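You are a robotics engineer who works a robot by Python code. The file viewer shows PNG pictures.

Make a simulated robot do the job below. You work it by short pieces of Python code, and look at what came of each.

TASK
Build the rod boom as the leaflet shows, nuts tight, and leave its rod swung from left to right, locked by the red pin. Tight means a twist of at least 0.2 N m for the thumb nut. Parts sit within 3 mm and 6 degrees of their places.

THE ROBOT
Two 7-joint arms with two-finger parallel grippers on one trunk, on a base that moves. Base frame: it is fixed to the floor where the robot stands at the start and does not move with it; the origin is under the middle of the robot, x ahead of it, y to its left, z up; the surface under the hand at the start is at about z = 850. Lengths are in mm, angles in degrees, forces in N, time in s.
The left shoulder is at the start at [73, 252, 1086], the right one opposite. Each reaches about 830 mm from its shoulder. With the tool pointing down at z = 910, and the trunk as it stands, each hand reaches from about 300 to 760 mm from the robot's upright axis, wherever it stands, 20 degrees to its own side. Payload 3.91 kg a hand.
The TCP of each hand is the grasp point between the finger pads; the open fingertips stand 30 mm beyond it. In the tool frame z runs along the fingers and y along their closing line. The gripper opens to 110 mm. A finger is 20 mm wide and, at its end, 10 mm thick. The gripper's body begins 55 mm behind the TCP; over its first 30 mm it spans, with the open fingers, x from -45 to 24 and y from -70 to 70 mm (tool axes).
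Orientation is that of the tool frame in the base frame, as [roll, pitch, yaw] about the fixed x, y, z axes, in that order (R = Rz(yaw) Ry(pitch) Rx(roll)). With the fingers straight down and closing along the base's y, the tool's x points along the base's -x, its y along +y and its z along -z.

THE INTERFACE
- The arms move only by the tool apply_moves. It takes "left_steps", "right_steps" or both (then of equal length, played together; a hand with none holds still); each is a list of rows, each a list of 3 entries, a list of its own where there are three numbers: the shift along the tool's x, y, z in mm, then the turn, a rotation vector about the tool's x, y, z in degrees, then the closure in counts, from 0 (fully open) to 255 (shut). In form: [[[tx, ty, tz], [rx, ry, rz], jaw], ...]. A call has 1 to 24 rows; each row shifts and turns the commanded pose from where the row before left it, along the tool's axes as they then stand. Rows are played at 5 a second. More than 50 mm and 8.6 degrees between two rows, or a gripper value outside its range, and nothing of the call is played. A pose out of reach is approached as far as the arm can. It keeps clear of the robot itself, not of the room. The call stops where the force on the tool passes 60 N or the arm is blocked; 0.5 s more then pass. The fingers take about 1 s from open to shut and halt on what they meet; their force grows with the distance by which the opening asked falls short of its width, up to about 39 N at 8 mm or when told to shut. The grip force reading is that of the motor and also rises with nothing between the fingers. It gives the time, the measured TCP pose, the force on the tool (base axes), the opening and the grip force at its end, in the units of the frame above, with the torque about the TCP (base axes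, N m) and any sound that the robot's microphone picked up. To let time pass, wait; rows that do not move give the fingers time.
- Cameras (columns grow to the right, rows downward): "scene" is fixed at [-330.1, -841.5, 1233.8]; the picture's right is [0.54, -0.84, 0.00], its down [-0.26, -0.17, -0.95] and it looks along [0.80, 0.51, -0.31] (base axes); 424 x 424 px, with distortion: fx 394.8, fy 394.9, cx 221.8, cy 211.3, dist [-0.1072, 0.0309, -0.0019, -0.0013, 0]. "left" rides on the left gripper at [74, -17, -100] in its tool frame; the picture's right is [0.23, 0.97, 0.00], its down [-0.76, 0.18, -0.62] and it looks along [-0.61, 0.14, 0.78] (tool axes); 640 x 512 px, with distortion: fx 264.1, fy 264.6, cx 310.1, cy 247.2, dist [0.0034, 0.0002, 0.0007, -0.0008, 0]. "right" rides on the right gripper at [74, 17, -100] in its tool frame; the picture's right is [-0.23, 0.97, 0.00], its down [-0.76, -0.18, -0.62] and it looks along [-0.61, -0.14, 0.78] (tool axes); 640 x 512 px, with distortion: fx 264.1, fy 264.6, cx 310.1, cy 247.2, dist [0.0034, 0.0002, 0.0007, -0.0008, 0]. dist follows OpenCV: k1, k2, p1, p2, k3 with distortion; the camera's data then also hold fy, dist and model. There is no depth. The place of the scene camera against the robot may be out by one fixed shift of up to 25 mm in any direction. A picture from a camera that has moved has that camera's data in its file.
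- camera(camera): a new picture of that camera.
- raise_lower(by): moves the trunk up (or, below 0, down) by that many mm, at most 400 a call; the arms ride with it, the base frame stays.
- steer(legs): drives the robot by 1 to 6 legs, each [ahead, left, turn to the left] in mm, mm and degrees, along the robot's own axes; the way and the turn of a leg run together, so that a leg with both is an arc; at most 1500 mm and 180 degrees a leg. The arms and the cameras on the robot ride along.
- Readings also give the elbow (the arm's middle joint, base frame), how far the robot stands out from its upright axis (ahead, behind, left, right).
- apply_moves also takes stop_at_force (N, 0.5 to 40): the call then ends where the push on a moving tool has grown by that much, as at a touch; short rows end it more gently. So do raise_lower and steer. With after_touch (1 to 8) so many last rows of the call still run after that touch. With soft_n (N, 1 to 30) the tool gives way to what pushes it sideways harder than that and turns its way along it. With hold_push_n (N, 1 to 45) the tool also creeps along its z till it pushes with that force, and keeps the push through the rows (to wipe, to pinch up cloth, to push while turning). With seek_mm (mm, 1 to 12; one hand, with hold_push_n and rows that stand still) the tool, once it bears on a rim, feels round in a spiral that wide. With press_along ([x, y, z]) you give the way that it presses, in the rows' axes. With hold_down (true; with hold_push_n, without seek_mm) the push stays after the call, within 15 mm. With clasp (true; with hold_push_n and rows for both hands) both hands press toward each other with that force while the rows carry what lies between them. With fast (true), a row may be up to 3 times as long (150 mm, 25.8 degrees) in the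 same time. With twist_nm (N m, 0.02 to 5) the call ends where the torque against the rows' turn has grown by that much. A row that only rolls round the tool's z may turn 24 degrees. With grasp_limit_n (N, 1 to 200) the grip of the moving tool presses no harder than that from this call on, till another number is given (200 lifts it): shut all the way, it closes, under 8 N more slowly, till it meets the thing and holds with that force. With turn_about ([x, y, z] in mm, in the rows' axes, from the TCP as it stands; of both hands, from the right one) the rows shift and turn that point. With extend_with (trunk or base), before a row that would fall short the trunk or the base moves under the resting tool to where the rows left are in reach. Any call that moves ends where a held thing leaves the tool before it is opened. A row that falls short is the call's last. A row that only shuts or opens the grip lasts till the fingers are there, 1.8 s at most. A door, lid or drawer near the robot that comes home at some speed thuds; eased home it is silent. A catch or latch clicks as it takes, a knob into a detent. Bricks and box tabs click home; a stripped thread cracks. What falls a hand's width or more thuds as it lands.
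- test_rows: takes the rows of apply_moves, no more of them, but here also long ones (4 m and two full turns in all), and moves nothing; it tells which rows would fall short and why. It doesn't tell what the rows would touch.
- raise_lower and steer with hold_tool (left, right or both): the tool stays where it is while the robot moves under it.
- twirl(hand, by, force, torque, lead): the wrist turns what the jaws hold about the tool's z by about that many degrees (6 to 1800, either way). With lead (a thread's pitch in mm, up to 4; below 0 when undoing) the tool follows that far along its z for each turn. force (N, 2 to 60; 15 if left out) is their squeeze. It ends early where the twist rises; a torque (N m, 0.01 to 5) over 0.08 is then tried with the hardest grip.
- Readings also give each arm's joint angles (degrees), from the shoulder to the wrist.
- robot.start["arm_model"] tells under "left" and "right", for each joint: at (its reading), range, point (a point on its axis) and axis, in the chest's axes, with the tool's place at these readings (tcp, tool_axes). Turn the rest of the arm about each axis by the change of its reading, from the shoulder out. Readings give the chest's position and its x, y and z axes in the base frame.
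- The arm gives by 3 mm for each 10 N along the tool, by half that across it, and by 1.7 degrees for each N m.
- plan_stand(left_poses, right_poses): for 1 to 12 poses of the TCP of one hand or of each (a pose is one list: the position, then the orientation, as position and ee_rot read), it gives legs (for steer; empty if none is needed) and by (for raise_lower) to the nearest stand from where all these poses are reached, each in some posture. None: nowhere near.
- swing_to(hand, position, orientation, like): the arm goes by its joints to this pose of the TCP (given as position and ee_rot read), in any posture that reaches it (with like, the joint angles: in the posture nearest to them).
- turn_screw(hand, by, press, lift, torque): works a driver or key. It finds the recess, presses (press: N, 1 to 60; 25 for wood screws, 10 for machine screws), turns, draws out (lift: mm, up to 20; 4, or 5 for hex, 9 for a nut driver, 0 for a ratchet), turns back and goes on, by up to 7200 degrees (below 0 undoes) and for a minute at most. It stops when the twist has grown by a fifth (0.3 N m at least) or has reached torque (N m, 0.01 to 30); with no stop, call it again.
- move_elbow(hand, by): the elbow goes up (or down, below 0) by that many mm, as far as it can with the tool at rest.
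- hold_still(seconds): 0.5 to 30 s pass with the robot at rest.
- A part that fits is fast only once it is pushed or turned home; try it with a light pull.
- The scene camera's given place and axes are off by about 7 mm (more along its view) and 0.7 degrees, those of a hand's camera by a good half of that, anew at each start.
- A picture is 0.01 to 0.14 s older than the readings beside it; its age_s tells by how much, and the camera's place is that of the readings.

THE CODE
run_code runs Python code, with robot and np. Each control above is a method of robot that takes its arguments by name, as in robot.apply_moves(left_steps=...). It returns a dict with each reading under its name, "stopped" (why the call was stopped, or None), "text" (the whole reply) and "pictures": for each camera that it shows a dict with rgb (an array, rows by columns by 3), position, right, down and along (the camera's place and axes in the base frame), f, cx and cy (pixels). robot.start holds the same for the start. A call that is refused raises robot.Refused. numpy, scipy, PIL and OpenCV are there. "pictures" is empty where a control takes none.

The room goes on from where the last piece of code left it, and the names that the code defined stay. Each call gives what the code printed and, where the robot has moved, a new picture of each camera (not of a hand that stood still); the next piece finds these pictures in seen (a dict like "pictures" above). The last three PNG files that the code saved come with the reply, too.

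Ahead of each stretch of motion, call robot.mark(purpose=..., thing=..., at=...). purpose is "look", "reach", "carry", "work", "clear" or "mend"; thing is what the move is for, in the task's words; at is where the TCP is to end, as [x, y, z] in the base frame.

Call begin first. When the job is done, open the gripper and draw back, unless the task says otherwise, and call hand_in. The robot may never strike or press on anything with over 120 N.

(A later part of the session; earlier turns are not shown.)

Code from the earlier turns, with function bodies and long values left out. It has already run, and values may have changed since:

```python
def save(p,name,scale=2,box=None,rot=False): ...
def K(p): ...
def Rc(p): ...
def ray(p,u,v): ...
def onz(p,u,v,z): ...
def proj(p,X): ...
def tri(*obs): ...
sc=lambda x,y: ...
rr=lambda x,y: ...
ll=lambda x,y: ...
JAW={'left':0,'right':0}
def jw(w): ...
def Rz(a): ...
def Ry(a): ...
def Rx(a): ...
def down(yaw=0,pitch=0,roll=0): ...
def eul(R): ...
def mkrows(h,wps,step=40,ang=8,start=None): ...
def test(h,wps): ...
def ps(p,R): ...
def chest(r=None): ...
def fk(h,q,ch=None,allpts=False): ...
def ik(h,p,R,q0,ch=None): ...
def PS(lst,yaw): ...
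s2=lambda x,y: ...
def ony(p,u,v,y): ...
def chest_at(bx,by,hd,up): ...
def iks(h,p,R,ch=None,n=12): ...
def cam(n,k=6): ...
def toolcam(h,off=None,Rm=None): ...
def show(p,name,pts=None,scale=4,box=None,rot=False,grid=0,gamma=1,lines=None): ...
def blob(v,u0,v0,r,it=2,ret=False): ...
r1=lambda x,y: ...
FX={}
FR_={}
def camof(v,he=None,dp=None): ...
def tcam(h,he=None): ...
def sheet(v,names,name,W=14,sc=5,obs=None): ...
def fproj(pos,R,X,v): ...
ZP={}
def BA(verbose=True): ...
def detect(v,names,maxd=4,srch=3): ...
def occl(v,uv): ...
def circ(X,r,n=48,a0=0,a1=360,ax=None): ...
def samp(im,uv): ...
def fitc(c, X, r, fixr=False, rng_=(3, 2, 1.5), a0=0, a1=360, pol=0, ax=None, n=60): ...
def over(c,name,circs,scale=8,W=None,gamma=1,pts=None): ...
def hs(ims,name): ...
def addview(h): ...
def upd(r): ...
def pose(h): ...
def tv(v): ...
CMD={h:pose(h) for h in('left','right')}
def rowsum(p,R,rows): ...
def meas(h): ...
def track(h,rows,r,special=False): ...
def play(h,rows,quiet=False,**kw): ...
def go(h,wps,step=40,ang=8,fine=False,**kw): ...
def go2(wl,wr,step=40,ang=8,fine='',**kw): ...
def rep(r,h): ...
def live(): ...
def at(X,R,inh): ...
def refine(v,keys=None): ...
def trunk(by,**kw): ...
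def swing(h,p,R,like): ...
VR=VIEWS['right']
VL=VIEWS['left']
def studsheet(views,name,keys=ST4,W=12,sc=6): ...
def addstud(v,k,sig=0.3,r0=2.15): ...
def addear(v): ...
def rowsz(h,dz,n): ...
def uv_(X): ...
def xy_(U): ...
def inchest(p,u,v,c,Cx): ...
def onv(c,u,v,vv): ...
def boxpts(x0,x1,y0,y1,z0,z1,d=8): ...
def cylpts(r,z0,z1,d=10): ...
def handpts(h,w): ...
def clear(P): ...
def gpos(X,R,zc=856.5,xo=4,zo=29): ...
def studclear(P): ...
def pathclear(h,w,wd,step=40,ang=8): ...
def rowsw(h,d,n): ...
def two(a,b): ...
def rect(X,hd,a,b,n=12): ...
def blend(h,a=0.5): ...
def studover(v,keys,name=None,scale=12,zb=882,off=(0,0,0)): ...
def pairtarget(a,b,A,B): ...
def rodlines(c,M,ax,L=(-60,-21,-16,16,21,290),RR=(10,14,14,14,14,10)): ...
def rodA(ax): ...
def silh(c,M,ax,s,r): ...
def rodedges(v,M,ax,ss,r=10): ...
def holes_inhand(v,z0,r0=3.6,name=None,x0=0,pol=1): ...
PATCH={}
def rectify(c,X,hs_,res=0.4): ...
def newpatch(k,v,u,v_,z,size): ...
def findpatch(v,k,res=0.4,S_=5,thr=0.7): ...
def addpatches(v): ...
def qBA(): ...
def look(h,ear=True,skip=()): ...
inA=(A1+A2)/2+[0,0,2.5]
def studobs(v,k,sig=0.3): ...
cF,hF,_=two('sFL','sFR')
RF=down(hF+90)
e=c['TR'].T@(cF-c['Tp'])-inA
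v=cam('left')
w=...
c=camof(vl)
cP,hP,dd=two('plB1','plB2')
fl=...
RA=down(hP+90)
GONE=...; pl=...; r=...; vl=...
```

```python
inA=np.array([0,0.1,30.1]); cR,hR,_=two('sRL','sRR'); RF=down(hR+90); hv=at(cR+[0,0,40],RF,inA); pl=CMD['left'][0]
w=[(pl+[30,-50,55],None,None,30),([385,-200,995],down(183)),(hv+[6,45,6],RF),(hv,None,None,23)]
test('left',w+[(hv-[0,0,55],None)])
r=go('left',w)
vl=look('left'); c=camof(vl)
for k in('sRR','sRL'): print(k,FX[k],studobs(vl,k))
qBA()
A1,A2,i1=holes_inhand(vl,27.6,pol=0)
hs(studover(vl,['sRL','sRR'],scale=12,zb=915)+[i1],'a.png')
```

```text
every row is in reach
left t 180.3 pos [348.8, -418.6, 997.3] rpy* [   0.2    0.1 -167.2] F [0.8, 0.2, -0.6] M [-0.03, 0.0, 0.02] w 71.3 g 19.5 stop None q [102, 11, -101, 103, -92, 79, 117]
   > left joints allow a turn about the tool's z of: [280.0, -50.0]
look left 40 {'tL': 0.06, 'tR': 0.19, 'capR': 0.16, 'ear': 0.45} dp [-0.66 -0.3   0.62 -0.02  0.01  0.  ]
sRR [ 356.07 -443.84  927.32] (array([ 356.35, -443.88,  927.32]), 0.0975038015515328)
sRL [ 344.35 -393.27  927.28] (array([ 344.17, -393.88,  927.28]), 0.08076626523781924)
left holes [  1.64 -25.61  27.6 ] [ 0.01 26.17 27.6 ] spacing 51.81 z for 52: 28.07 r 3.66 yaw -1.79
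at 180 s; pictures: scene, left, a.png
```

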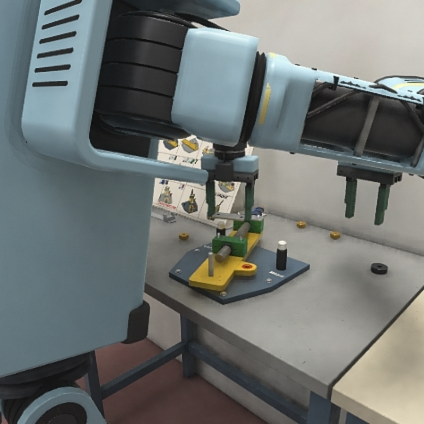

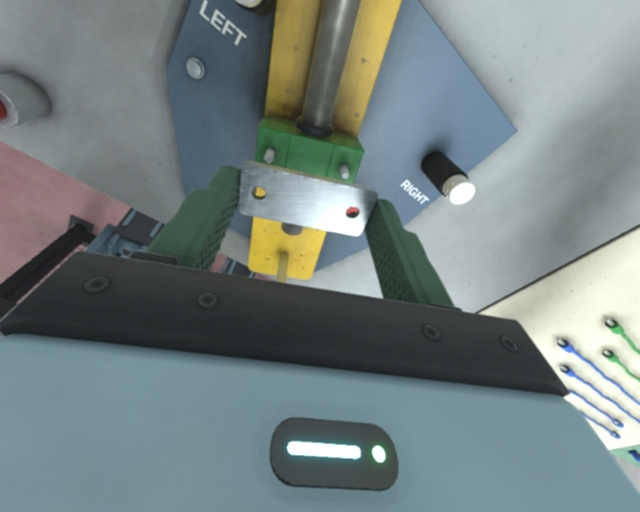

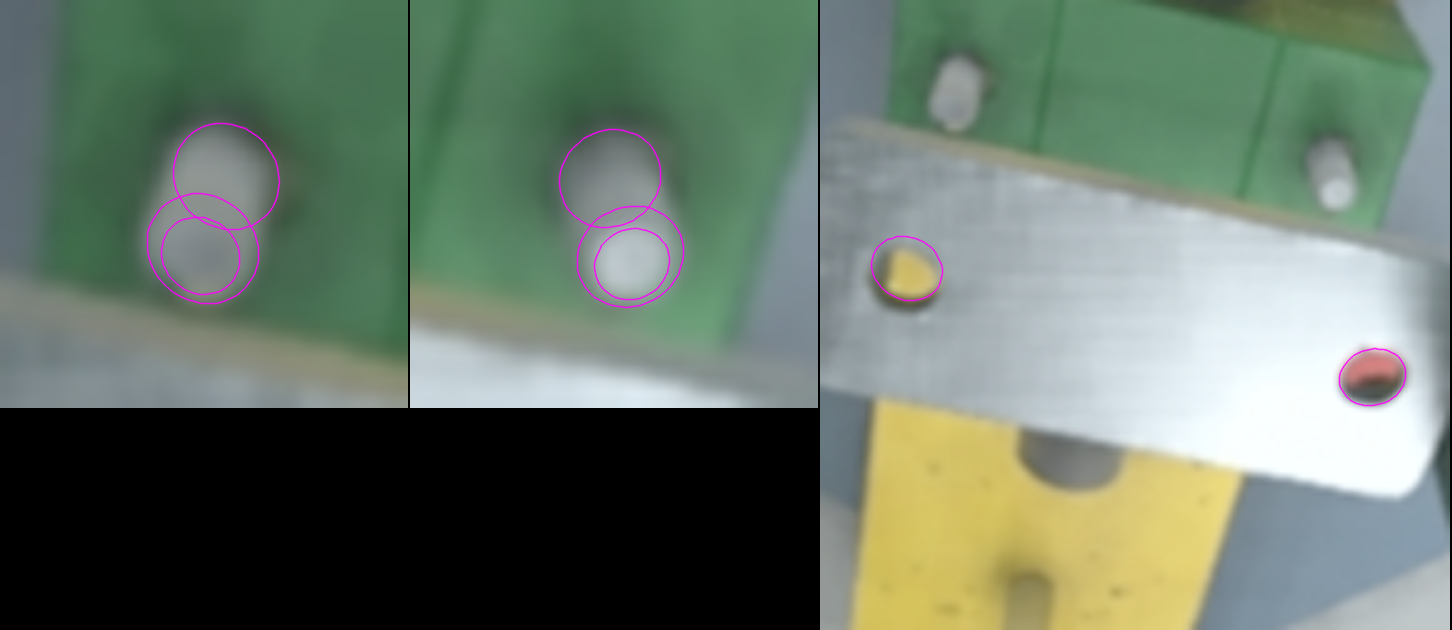

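```python
inA=np.array([0,0.2,30.1]); cR,hR,_=two('sRL','sRR'); RF=down(hR+90)
r=go('left',[(at(cR+[0,0,5],RF,inA),RF,None,12)],fine=True)
vl=look('left',ear=False); c=camof(vl); e=c['TR'].T@(cR-c['Tp'])-inA; print(e)
if np.hypot(*e[:2])>1.0:
    r=go('left',[(at(cR+[0,0,2],RF,inA),RF,None,2)],fine=True)
    vl=look('left',ear=False); c=camof(vl); e=c['TR'].T@(cR-c['Tp'])-inA; print(e)
r=go('left',[(at(cR+[0,0,1],RF,inA),RF,None,2),(at([*cR[:2],911],RF,inA),None,None,2)],fine=True,stop_at_force=3)
print('bottom z',r['left_position'][2]-inA[2])
v=cam('left'); show(v,'a.png',None,6,(225,130,395,260),gamma=0.8);
```

```text
left t 181.5 pos [350.2, -416.3, 961.9] rpy* [  -0.2   -0.5 -166.6] F [0.8, 0.5, 0.4] M [0.0, -0.03, -0.01] w 71.3 g 19.2 stop None q [99, 11, -104, 101, -94, 76, 116]
   > left joints allow a turn about the tool's z of: [280.0, -70.0]
look left 41 {'tL': 0.08, 'tR': 0.13, 'capR': 0.26} dp [ 1.18 -0.38  0.46 -0.02 -0.04 -0.03]
[-1.16  1.37  4.98]
left t 182.3 pos [348.9, -419.7, 960.2] rpy* [   0.3    0.4 -166.7] F [-0.1, -0.1, -0.8] M [-0.01, -0.02, -0.01] w 71.3 g 19.1 stop None q [99, 10, -104, 101, -96, 76, 117]
   > left joints allow a turn about the tool's z of: [280.0, -70.0]
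look left 42 {'tL': 0.04, 'tR': 0.07, 'capR': 0.23} dp [1.4  0.31 0.21 0.01 0.   0.04]
[-0.13 -0.78  1.71]
left t 184.7 pos [350.7, -417.3, 946.2] rpy* [  -0.1   -0.2 -167.1] F [-0.6, -0.8, -0.5] M [0.03, 0.02, 0.03] w 71.3 g 18.9 stop stopped in row 9 (left hand): the force on the tool changed by as much as was asked; the commanded pose now lies on the row's line, as far along as the tool got q [97, 10, -105, 100, -96, 75, 116]
   > left joints allow a turn about the tool's z of: [280.0, -60.0]
   > stopped in row 9 (left hand): the force on the tool changed by as much as was asked; the commanded pose now lies on the row's line, as far along as the tool got
bottom z 916.1
at 185 s; pictures: scene, left, a.png
```

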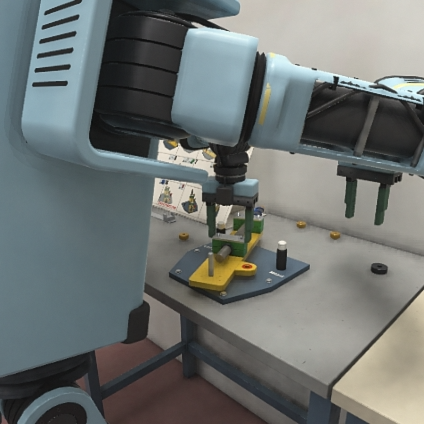

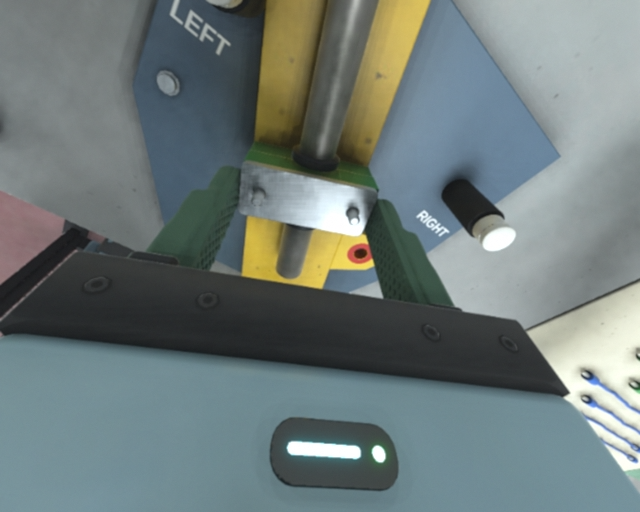

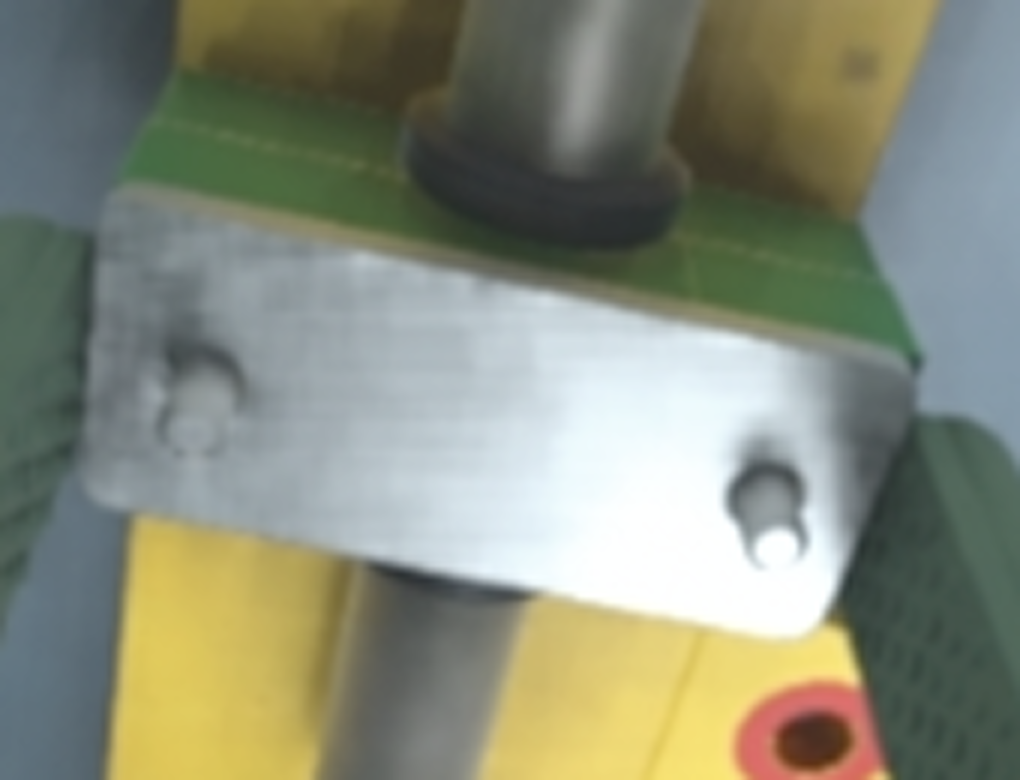

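```python
N=FX['nut2']; RN=down(175); pl=CMD['left'][0]
w=[(None,None,jw(80)),(None,None,jw(88)),(pl+[0,0,35],None,None,18),(pl+[30,90,45],down(185),jw(60)),([N[0],N[1]-10,945],RN,jw(48)),([N[0],N[1],915],RN,jw(46),15)]
robot.mark(purpose='reach',thing='thumb nut',at=[N[0],N[1],884])
r=go('left',w,grasp_limit_n=200)
vl=look('left',ear=False); c=camof(vl); N=FX['nut2']
X,r_,e=fitc(c,N,13,rng_=(2.5,1.5)); print(N,X,r_,e); Xh,rh,e=fitc(c,N,3.2,pol=1,rng_=(2,1.5)); print(Xh,rh)
over(c,'a.png',[(X,r_),(Xh,rh)],scale=10);
```

```text
left t 187.9 pos [422.7, -234.0, 915.0] rpy* [  0.   -0.3 174.9] F [0.2, 0.4, 0.2] M [0.04, -0.01, 0.01] w 46.9 g 0.1 stop None q [96, 40, -109, 109, -101, 70, 78]
   > left joints allow a turn about the tool's z of: [250.0, -90.0]
look left 43 {'tL': 0.16, 'tR': 0.07, 'capL': 0.02} dp [-0.46 -1.27  0.32  0.02 -0.   -0.  ]
[ 424.1  -232.57  863.33] [ 424.34 -232.26  863.33] 12.870333904502019 0.14454977432324922
[ 424.08 -232.5   863.33] 3.6837976121683123
at 188 s; pictures: scene, left, a.png
```

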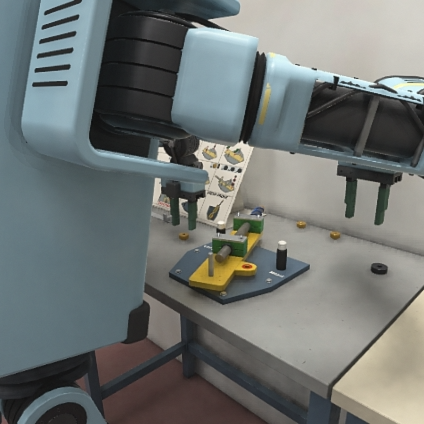

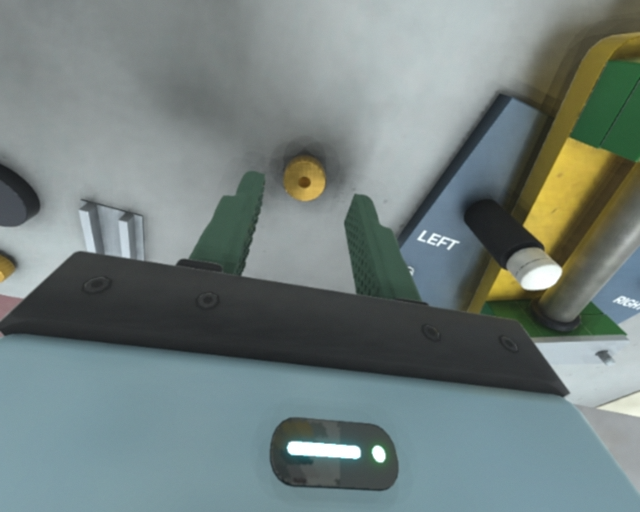

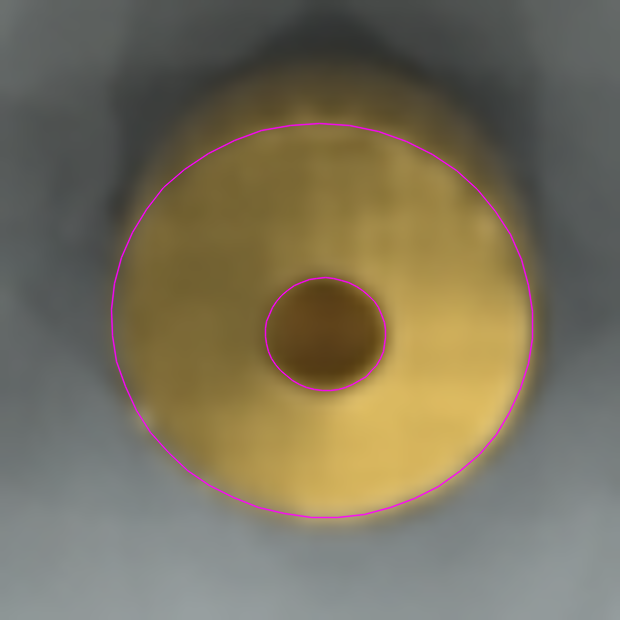

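```python
FR_.update({k:3.6 for k in('nut1','nut2','nut3','nut4')})
def nut_inhand(v,zt,name=None,x0=(0,0)):
    c=tv(v); Xh,rh,e=fitc(c,[x0[0],x0[1],zt],3.6,fixr=True,pol=1,rng_=(5,3,1.5)); X,r_,e2=fitc(c,Xh,13,rng_=(2,1.5))
    print('nut hole',Xh,round(e,2),'rim',X,round(r_,2),round(e2,2)); over(c,name,[(X,r_),(Xh,3.6)],scale=8,gamma=0.8); return Xh
blend('left',0.7)
r=go('left',[([N[0],N[1],895],RN,jw(40),10),([N[0],N[1],884],None,jw(38),5.5)])
vl=look('left',ear=False); c=camof(vl); e=c['TR'].T@(FX['nut2']-c['Tp']); print(e)
Xh=nut_inhand(vl,e[2],'a.png')
```

```text
left t 189.3 pos [424.9, -232.7, 882.3] rpy* [ -0.1  -0.3 174.9] F [-0.8, -1.0, 0.8] M [0.01, 0.01, 0.0] w 38.6 g 0.1 stop None q [93, 39, -110, 106, -104, 68, 78]
   > left joints allow a turn about the tool's z of: [250.0, -100.0]
look left 44 {'tL': 0.03, 'nut2': 0.14} dp [ 1.04  0.12 -0.35 -0.01 -0.   -0.  ]
[-0.96  0.36 20.29]
nut hole [-0.89  0.5  20.29] 0.26 rim [-0.59  0.19 20.29] 12.96 0.12
at 189 s; pictures: scene, left, a.png
```

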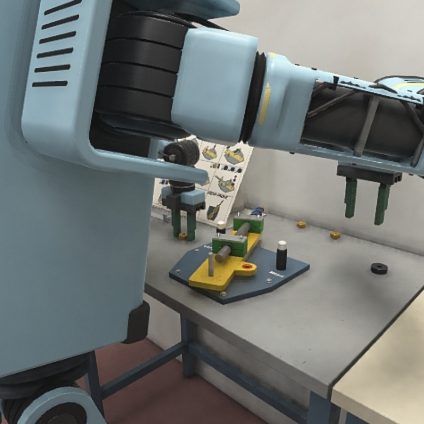

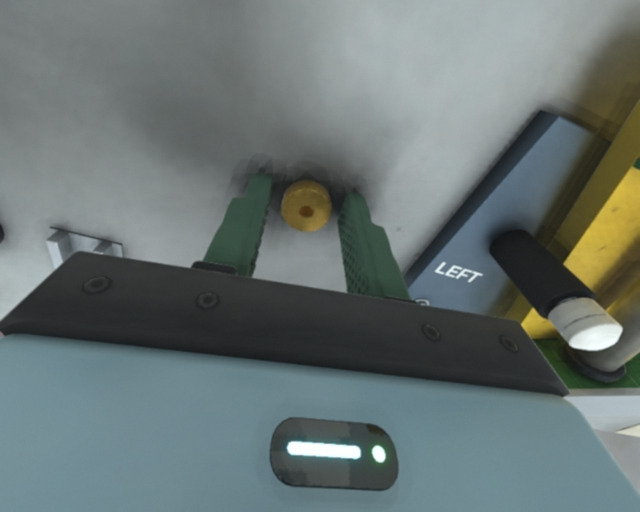

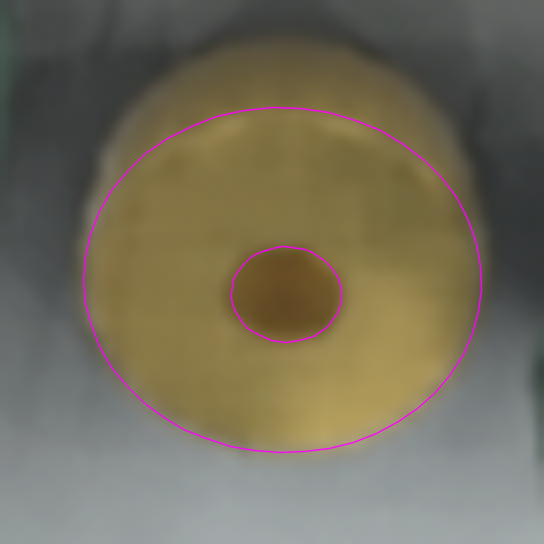

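```python
r=play('left',[[[-0.5,0,0],[0,0,0],int(jw(32))],[[0,0,0],[0,0,0],int(jw(14))]])
GONE.add('nut2'); vl=look('left',ear=False); zt=pose('left')[0][2]-863.3; Xh=nut_inhand(vl,zt); inN=Xh+[0,0,13.2]
P=FX['sFL']; RN=down(185); hv=at(P+[0,0,6],RN,inN); pl=CMD['left'][0]
w=[(pl+[0,0,25],None,None,13),(pl+[10,-20,85],None,None,30),(hv+[-8,20,22],RN),(hv+[0,0,12],None,None,20),(hv,None,None,6)]
robot.mark(purpose='carry',thing='thumb nut',at=list(at(P,RN,inN)))
r=go('left',w)
vl=look('left',ear=False); print(studobs(vl,'sFR')); qBA(); c=camof(vl); print(c['TR'].T@(FX['sFL']-c['Tp'])-inN)
show(c,'a.png',None,6,(250,140,430,270),lines=[proj(c,circ(FX[k],2.1)) for k in('sFL','sFR')]);
```

```text
left t 190.4 pos [424.0, -232.1, 884.4] rpy* [  0.2   0.  175. ] F [-0.3, 1.2, 0.2] M [0.04, -0.02, 0.01] w 24.5 g 38.8 stop None q [94, 39, -112, 107, -104, 67, 78]
   > left joints allow a turn about the tool's z of: [250.0, -100.0]
look left 45 {'tL': 0.03} dp [-0.47  0.03  0.37 -0.01  0.   -0.01]
nut hole [-0.28  0.26 21.  ] 0.24 rim [ 0.12  0.47 21.  ] 12.97 0.16
left t 193.2 pos [490.1, -358.6, 968.7] rpy* [   0.1    0.  -175.3] F [-0.2, 0.4, -1.1] M [-0.03, 0.01, -0.03] w 24.5 g 39.0 stop None q [99, 18, -103, 82, -90, 76, 81]
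   > left joints allow a turn about the tool's z of: [250.0, -90.0]
look left 46 {} dp None
(array([ 502.91, -409.65,  927.3 ]), 0.05579298417263702)
[-1.06 -0.42  7.61]
at 193 s; pictures: scene, left, a.png
```

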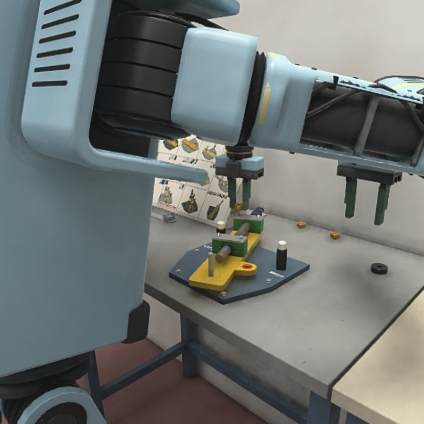

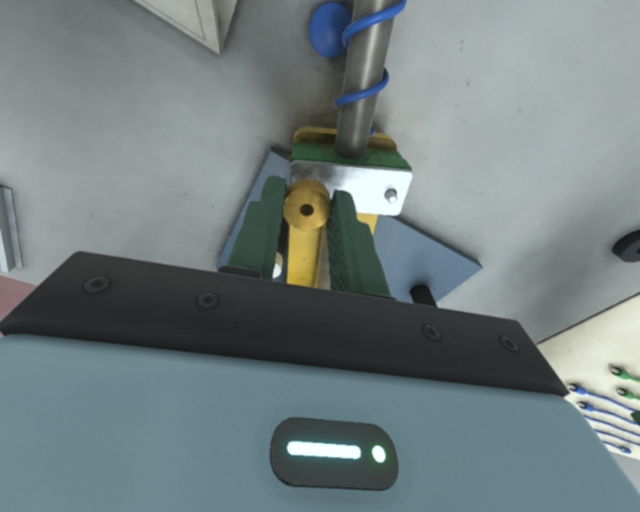

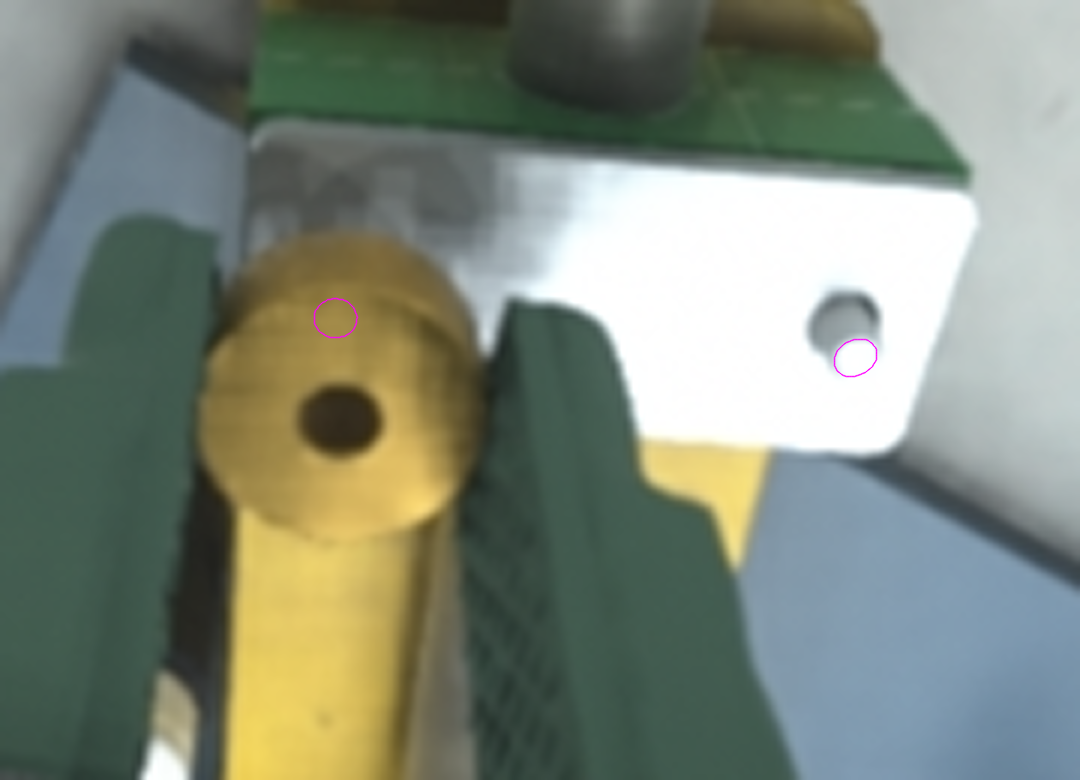

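```python
newpatch('pcR',VL[12],184.5,95.5,861,8); newpatch('pcL',VL[9],292,118,861,7)
for v in VL[5:]+VR[4:]:
    for k in('pcR','pcL'):
        o=findpatch(v,k,thr=0.8)
        if o: v.setdefault('obs',{})[k]=(*o[:2],0.5)
qBA()
for k in('pcR','pcL'): print(k,FX[k],[round(float(np.linalg.norm(proj(camof(v),FX[k])-np.array(v['obs'][k][:2]))),2) for v in VL+VR if k in v.get('obs',{})],k in vl['obs'])
c=camof(vl); inN=np.array([-0.1,0.2,34.2]); print(c['TR'].T@(FX['sFL']-c['Tp'])-inN)
P=FX['sFL']; blend('left',0.7)
r=go('left',[(at(P+[0,0,2],RN,inN),RN,None,3),(at(P-[0,0,12],RN,inN),None,None,1.5)],stop_at_force=4)
p,R=meas('left'); print('nut bottom',p+R@inN,P)
```

```text
pcR [ 432.5  -575.9   859.45] [0.33, 0.48, 0.27, 0.06, 0.27, 0.11, 0.18, 0.69, 0.18, 0.43, 0.37] True
pcL [ 481.49 -332.26  860.36] [0.08, 1.97, 1.01, 3.63] False
[-1.14 -0.39  7.4 ]
left t 195.4 pos [490.1, -359.4, 958.1] rpy* [   0.2    0.  -175.2] F [0.4, 0.0, 0.1] M [-0.05, 0.05, 0.03] w 24.5 g 39.0 stop stopped in row 8 (left hand): the force on the tool changed by as much as was asked; the commanded pose now lies on the row's line, as far along as the tool got q [98, 18, -103, 82, -91, 76, 81]
   > left joints allow a turn about the tool's z of: [250.0, -90.0]
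   > stopped in row 8 (left hand): the force on the tool changed by as much as was asked; the commanded pose now lies on the row's line, as far along as the tool got
nut bottom [ 490.03 -359.73  923.9 ] [ 490.42 -359.71  927.64]
at 195 s; pictures: scene, left
```

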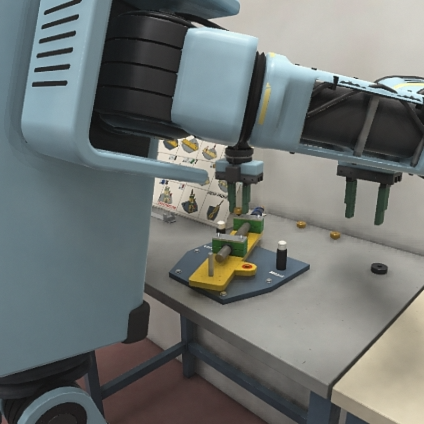

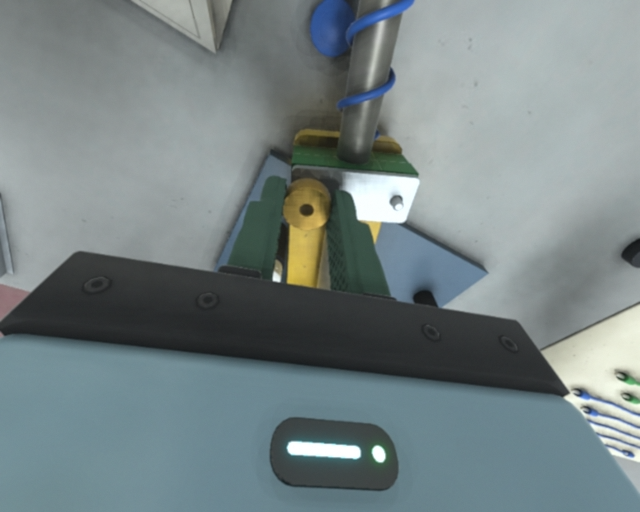

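```python
for v in VL+VR: v.get('obs',{}).pop('pcL',None)
del PATCH['pcL']
def twirl(h,**kw):
    r=upd(robot.twirl(hand=h,**kw)); CMD[h]=meas(h); JAW[h]=jw(r[h+'_grip_width']); rep(r,h); return r
robot.mark(purpose='work',thing='thumb nut',at=[490.4,-359.7,952])
r=twirl('left',by=720,force=15,torque=0.28,lead=1.0)
vl=addview('left'); Sn=cam('scene'); hs([show(vl,None,None,5,(240,140,400,270)),show(Sn,None,None,10,(215,190,280,255))],'a.png')
```

```text
left t 231.6 pos [491.4, -357.9, 957.6] rpy* [0.3 0.  4.9] F [0.3, -0.5, 0.6] M [-0.02, -0.02, 0.0] w 38.7 g 0.1 stop None q [92, 19, -94, 82, -98, 82, -99]
   > fingers rolled: 720.0
   > strokes: 5
at 232 s; pictures: scene, left, a.png
```

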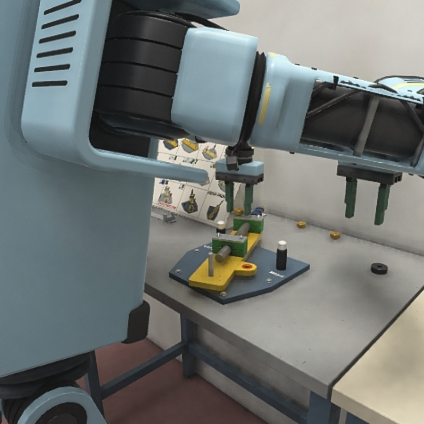

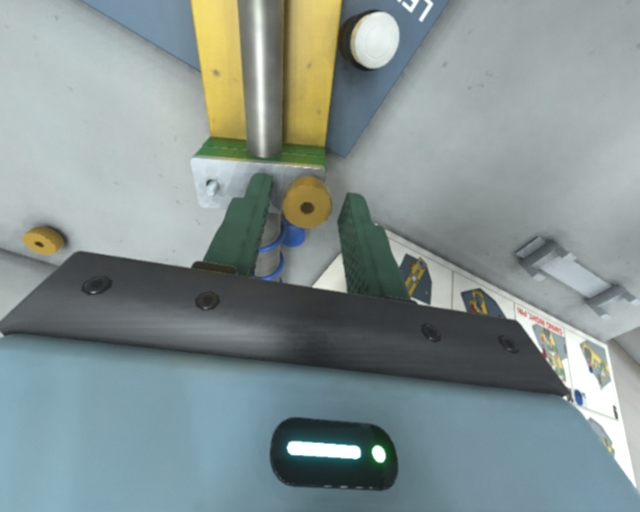

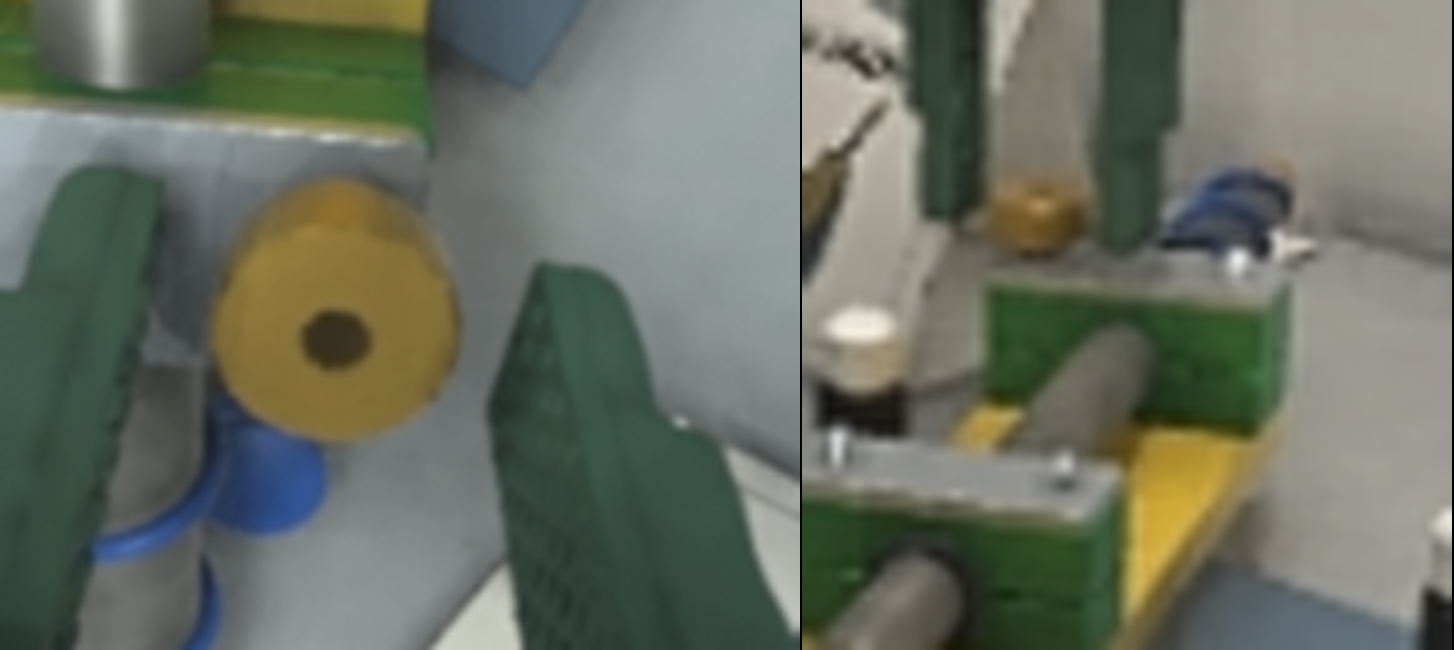

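```python
VL.pop(); vl=look('left',ear=False); print(studobs(vl,'sFR')); qBA()
def nutz(v,k,z0):
    c=camof(v); P=FX[k]
    X,r_,e=fitc(c,[P[0],P[1],z0],13,fixr=True,rng_=(4,2,1.5)); Xh,rh,eh=fitc(c,X,3.6,fixr=True,pol=1,rng_=(2,1.5)); uv=proj(c,Xh)
    zs=np.arange(z0-8,z0+8,0.05); d=[np.linalg.norm(onz(c,*uv,z)[:2]-P[:2]) for z in zs]; z=zs[np.argmin(d)]
    X2,r2,e2=fitc(c,onz(c,*uv,z),13,rng_=(1.5,))
    print(k,'nut top z %.1f'%z,'miss %.2f'%min(d),'rim r %.2f'%r2,'in tool',c['TR'].T@(onz(c,*uv,z)-c['Tp']),'tool z',c['Tp'][2].round(1)); return z
nutz(vl,'sFL',935)
```

```text
look left 47 {'capL': 0.04} dp [ 0.95 -0.03 -0.05 -0.   -0.01 -0.  ]
(array([ 501.48, -410.21,  927.26]), 0.06476038710151409)
sFL nut top z 936.2 miss 0.13 rim r 12.88 in tool [ 0.8   0.32 21.08] tool z 957.3
at 232 s; pictures: none, as the robot has not moved
```

```python
r=twirl('left',by=1440,force=15,torque=0.28,lead=1.0)
vl=look('left',ear=False); print(studobs(vl,'sFR')); qBA(); nutz(vl,'sFL',933)
Sn=cam('scene'); hs([show(vl,None,None,5,(240,140,400,270)),show(Sn,None,None,10,(215,190,280,255))],'a.png')
```

```text
left t 305.8 pos [490.6, -359.6, 954.9] rpy* [-0.1  0.  51.5] F [-1.3, -0.7, -0.1] M [0.02, 0.01, -0.02] w 38.3 g 0.0 stop the twist at the wrist rose to the torque asked for q [88, 19, -88, 82, -102, 86, -53]
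   > fingers rolled: 1031.0
   > strokes: 8
   > stopped: the twist at the wrist rose to the torque asked for
look left 48 {'nut3': 0.11, 'capL': 0.07} dp [-0.84 -0.93  0.61 -0.02  0.01 -0.04]
(array([ 502.12, -410.36,  927.16]), 0.19359514733749758)
sFL nut top z 933.8 miss 0.07 rim r 12.88 in tool [ 0.38  0.26 20.79] tool z 954.6
at 306 s; pictures: scene, left, a.png
```

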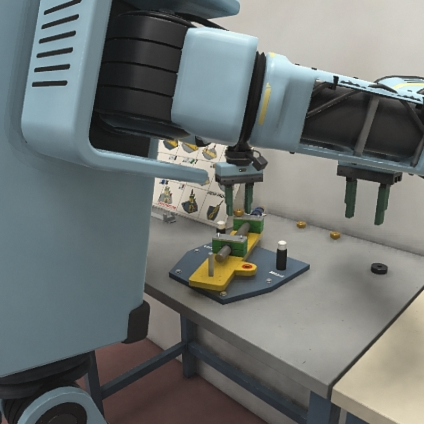

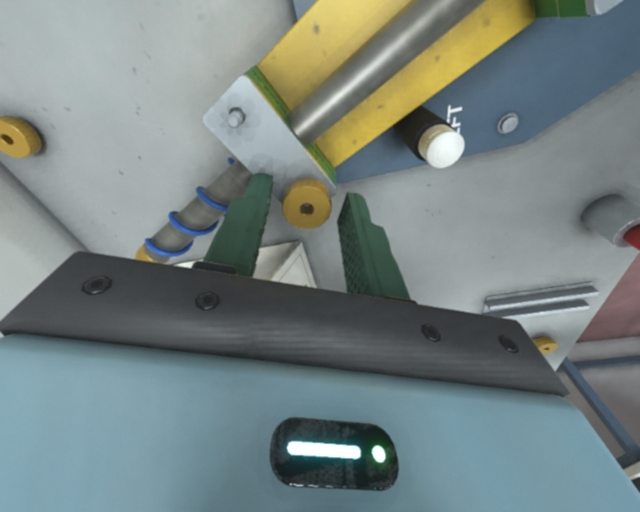

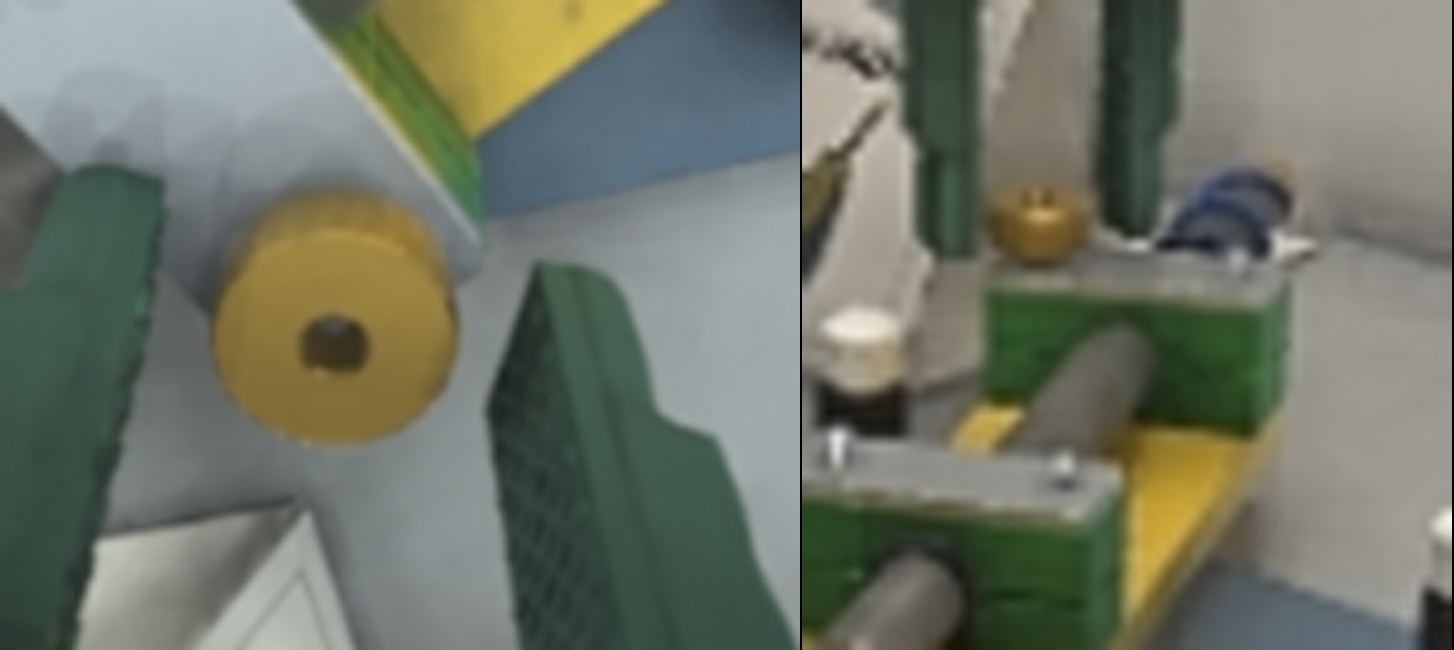

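```python
def edgepts(c,A,B,ts,W=3):
    im=c['rgb'].astype(np.float32); out=[]
    for t in ts:
        P=A+(B-A)*t; uv=proj(c,P)
        if not(6<uv[0]<634 and 6<uv[1]<320) or occl(c,uv): continue
        tg=proj(c,P+(B-A)*0.01)-uv; tg/=np.linalg.norm(tg); nn=np.array([-tg[1],tg[0]]); s=np.arange(-W,W+.01,.125); pts=uv+s[:,None]*nn
        g=np.linalg.norm(np.mean([samp(im,pts+.5*nn+k*tg)-samp(im,pts-.5*nn+k*tg) for k in(-1,0,1)],0),axis=1); j=g.argmax()
        if 0<j<len(s)-1: out.append((t,pts[j],nn))
    return out
cF,hF,_=two('sFL','sFR'); ims=[]
for i in(46,47,48):
    c=camof(VL[i]); uv=proj(c,cF); ims.append(show(c,None,None,4,(uv[0]-85,uv[1]-85,uv[0]+85,uv[1]+75),lines=[proj(c,rect([cF[0],cF[1],918.5],hF,36,15)),proj(c,circ([*FX['sFR'][:2],918.5],3.6))]))
hs(ims,'a.png')
Sn=cam('scene',16); show(Sn,'b.png',None,20,(228,202,272,236),gamma=0.8);
```

```text
at 306 s; pictures: b.png
```

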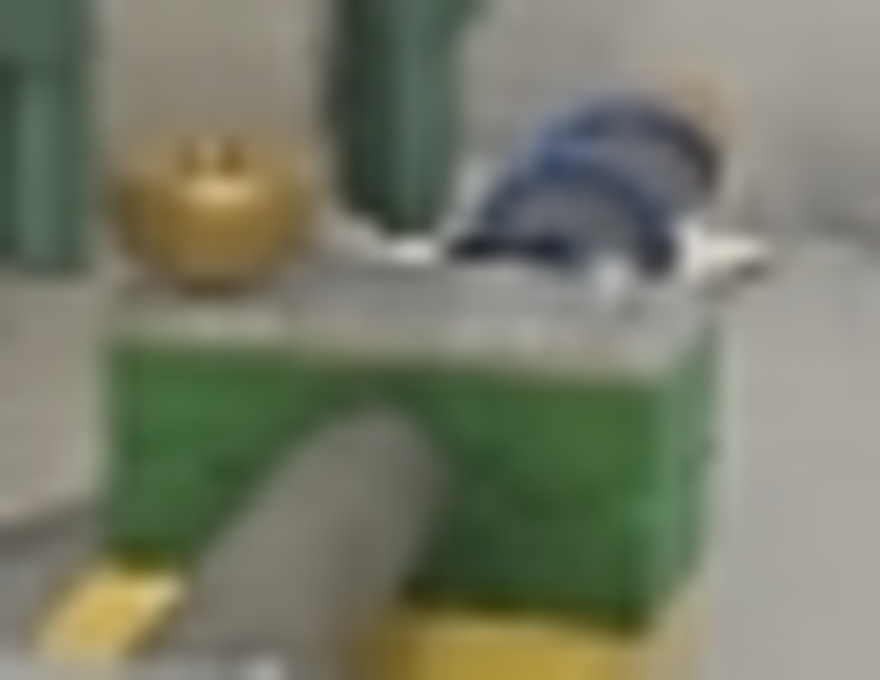

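View /workdir/runs/start0/a.png

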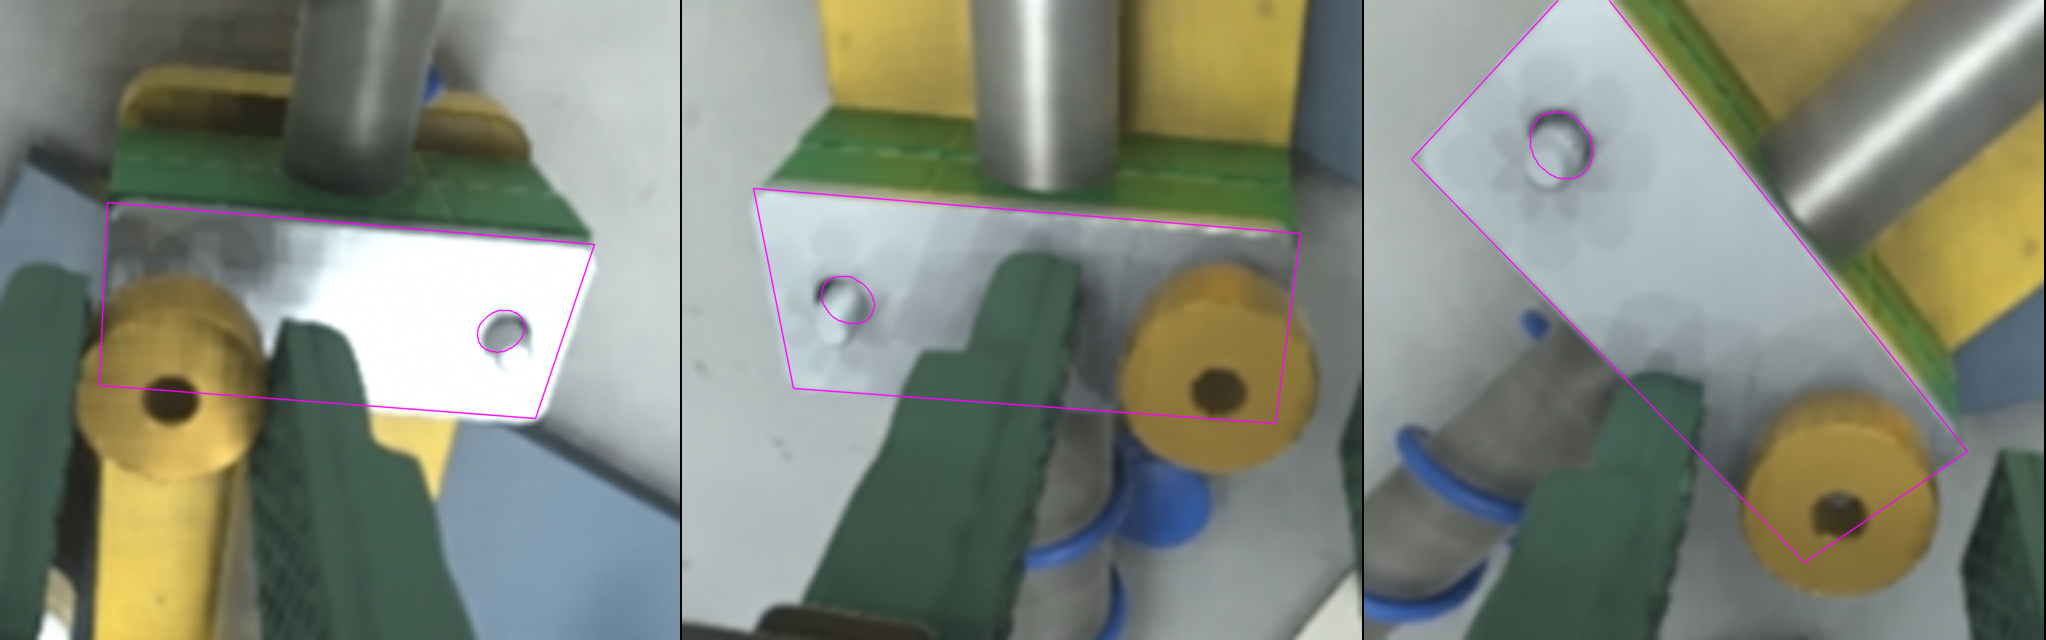

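```python
N=FX['nut1']; RN=down(45); pl=CMD['left'][0]
w=[(pl+[0,0,28],None,jw(42),14),(pl+[-30,70,42],None),([N[0]+15,N[1]-45,950],RN,jw(46)),([N[0],N[1],915],RN,jw(46),20)]
test('left',w+[([N[0],N[1],883],None)])
robot.mark(purpose='reach',thing='thumb nut',at=[N[0],N[1],884])
r=go('left',w,step=45)
vl=look('left',ear=False); N=FX['nut1']; print(N)
blend('left',0.6)
r=go('left',[([N[0],N[1],895],RN,jw(40),10),([N[0],N[1],884],None,jw(38),5.5)])
vl=look('left',ear=False); c=camof(vl); e=c['TR'].T@(FX['nut1']-c['Tp']); print(e)
Xh=nut_inhand(vl,e[2],'a.png',e[:2])
```

```text
every row is in reach
left t 309.1 pos [312.4, 9.0, 915.8] rpy* [-0.1  0.  45.3] F [0.5, -0.6, 0.4] M [0.03, -0.02, 0.0] w 46.7 g 0.0 stop None q [72, 91, -93, 134, -113, 68, -75]
   > left joints allow a turn about the tool's z of: [90.0, -240.0]
look left 49 {'nut1': 0.01} dp [ 0.02  0.12  0.05  0.   -0.    0.  ]
[313.99   7.64 863.33]
left t 310.4 pos [313.2, 7.2, 884.8] rpy* [-0.   0.1 45. ] F [-0.6, 0.0, -0.5] M [0.02, 0.0, 0.03] w 38.6 g 0.1 stop None q [69, 87, -95, 131, -117, 64, -73]
   > left joints allow a turn about the tool's z of: [100.0, -240.0]
look left 50 {'nut1': 0.07} dp [-0.8   0.33 -0.1   0.    0.    0.  ]
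[-0.43  0.67 20.65]
nut hole [-0.41  0.64 20.65] 0.12 rim [-0.43  0.56 20.65] 12.82 0.2
at 310 s; pictures: scene, left, a.png
```

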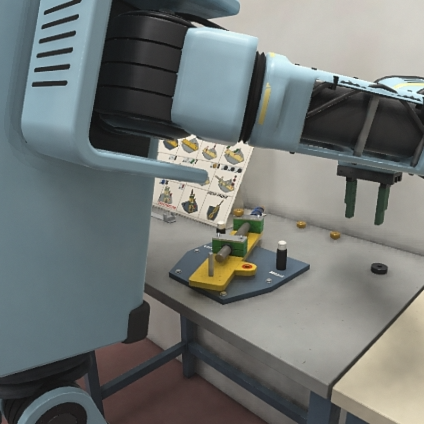

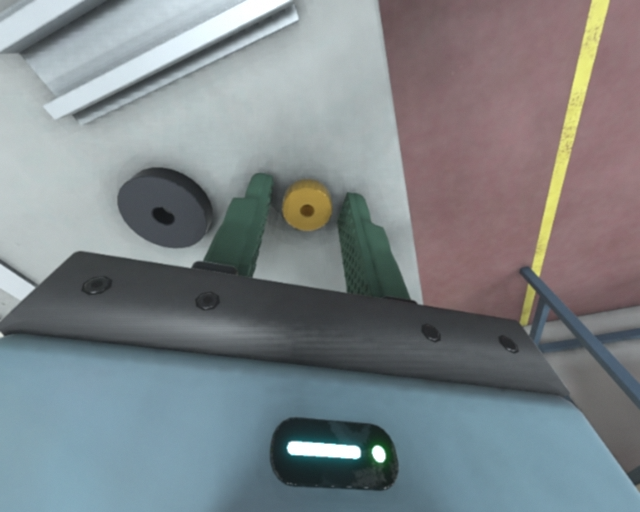

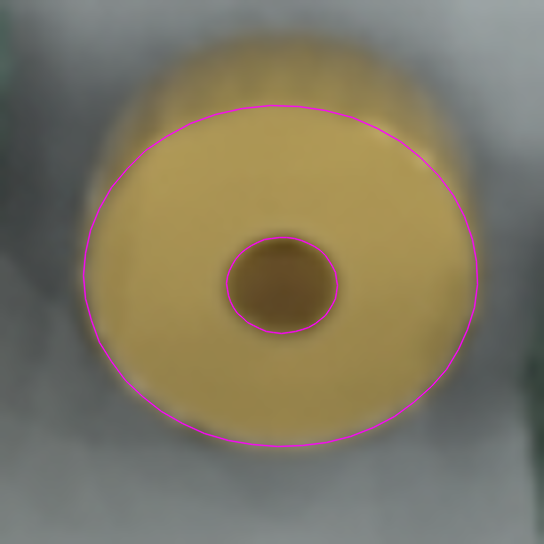

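```python
r=play('left',[[[0,0,0],[0,0,0],int(jw(14))]])
GONE.add('nut1'); vl=addview('left'); zt=20.8; Xh=nut_inhand(vl,zt); inN=Xh+[0,0,13.2]
P=FX['sRL']; RN=down(25); hv=at(P+[0,0,6],RN,inN); pl=CMD['left'][0]
w=[(pl+[0,0,25],None,None,13),(pl+[25,-40,85],None,None,30),([375,-190,995],down(35)),(hv+[4,30,24],RN),(hv+[0,0,12],None,None,20),(hv,None,None,6)]
test('left',w+[(hv-[0,0,16],None)])
robot.mark(purpose='carry',thing='thumb nut',at=list(at(P,RN,inN)))
r=go('left',w)
vl=look('left'); print(studobs(vl,'sRR')); qBA(); c=camof(vl); print(c['TR'].T@(FX['sRL']-c['Tp'])-inN)
show(c,'a.png',None,6,(180,120,360,250),lines=[proj(c,circ(FX[k],2.1)) for k in('sRL','sRR')]);
```

```text
left t 311.0 pos [313.6, 7.5, 884.1] rpy* [ 0.   0.  44.9] F [0.0, -0.1, 0.3] M [0.0, -0.03, -0.02] w 24.7 g 38.6 stop None q [69, 88, -95, 131, -117, 64, -73]
   > left joints allow a turn about the tool's z of: [100.0, -240.0]
nut hole [-0.36  0.33 20.8 ] 0.24 rim [-0.14  0.36 20.8 ] 12.87 0.24
every row is in reach
left t 315.2 pos [342.5, -395.4, 964.3] rpy* [ 0.  -0.2 24.9] F [-0.6, 0.4, -1.0] M [0.0, -0.02, 0.01] w 24.7 g 38.7 stop None q [86, 16, -90, 106, -105, 90, -52]
   > left joints allow a turn about the tool's z of: [120.0, -230.0]
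look left 52 {'capR': 0.01} dp [ 0.02 -0.12  0.09 -0.   -0.   -0.  ]
(array([ 356.06, -443.71,  927.18]), 0.3334917248980884)
[-0.82  0.68  4.64]
at 315 s; pictures: scene, left, a.png
```

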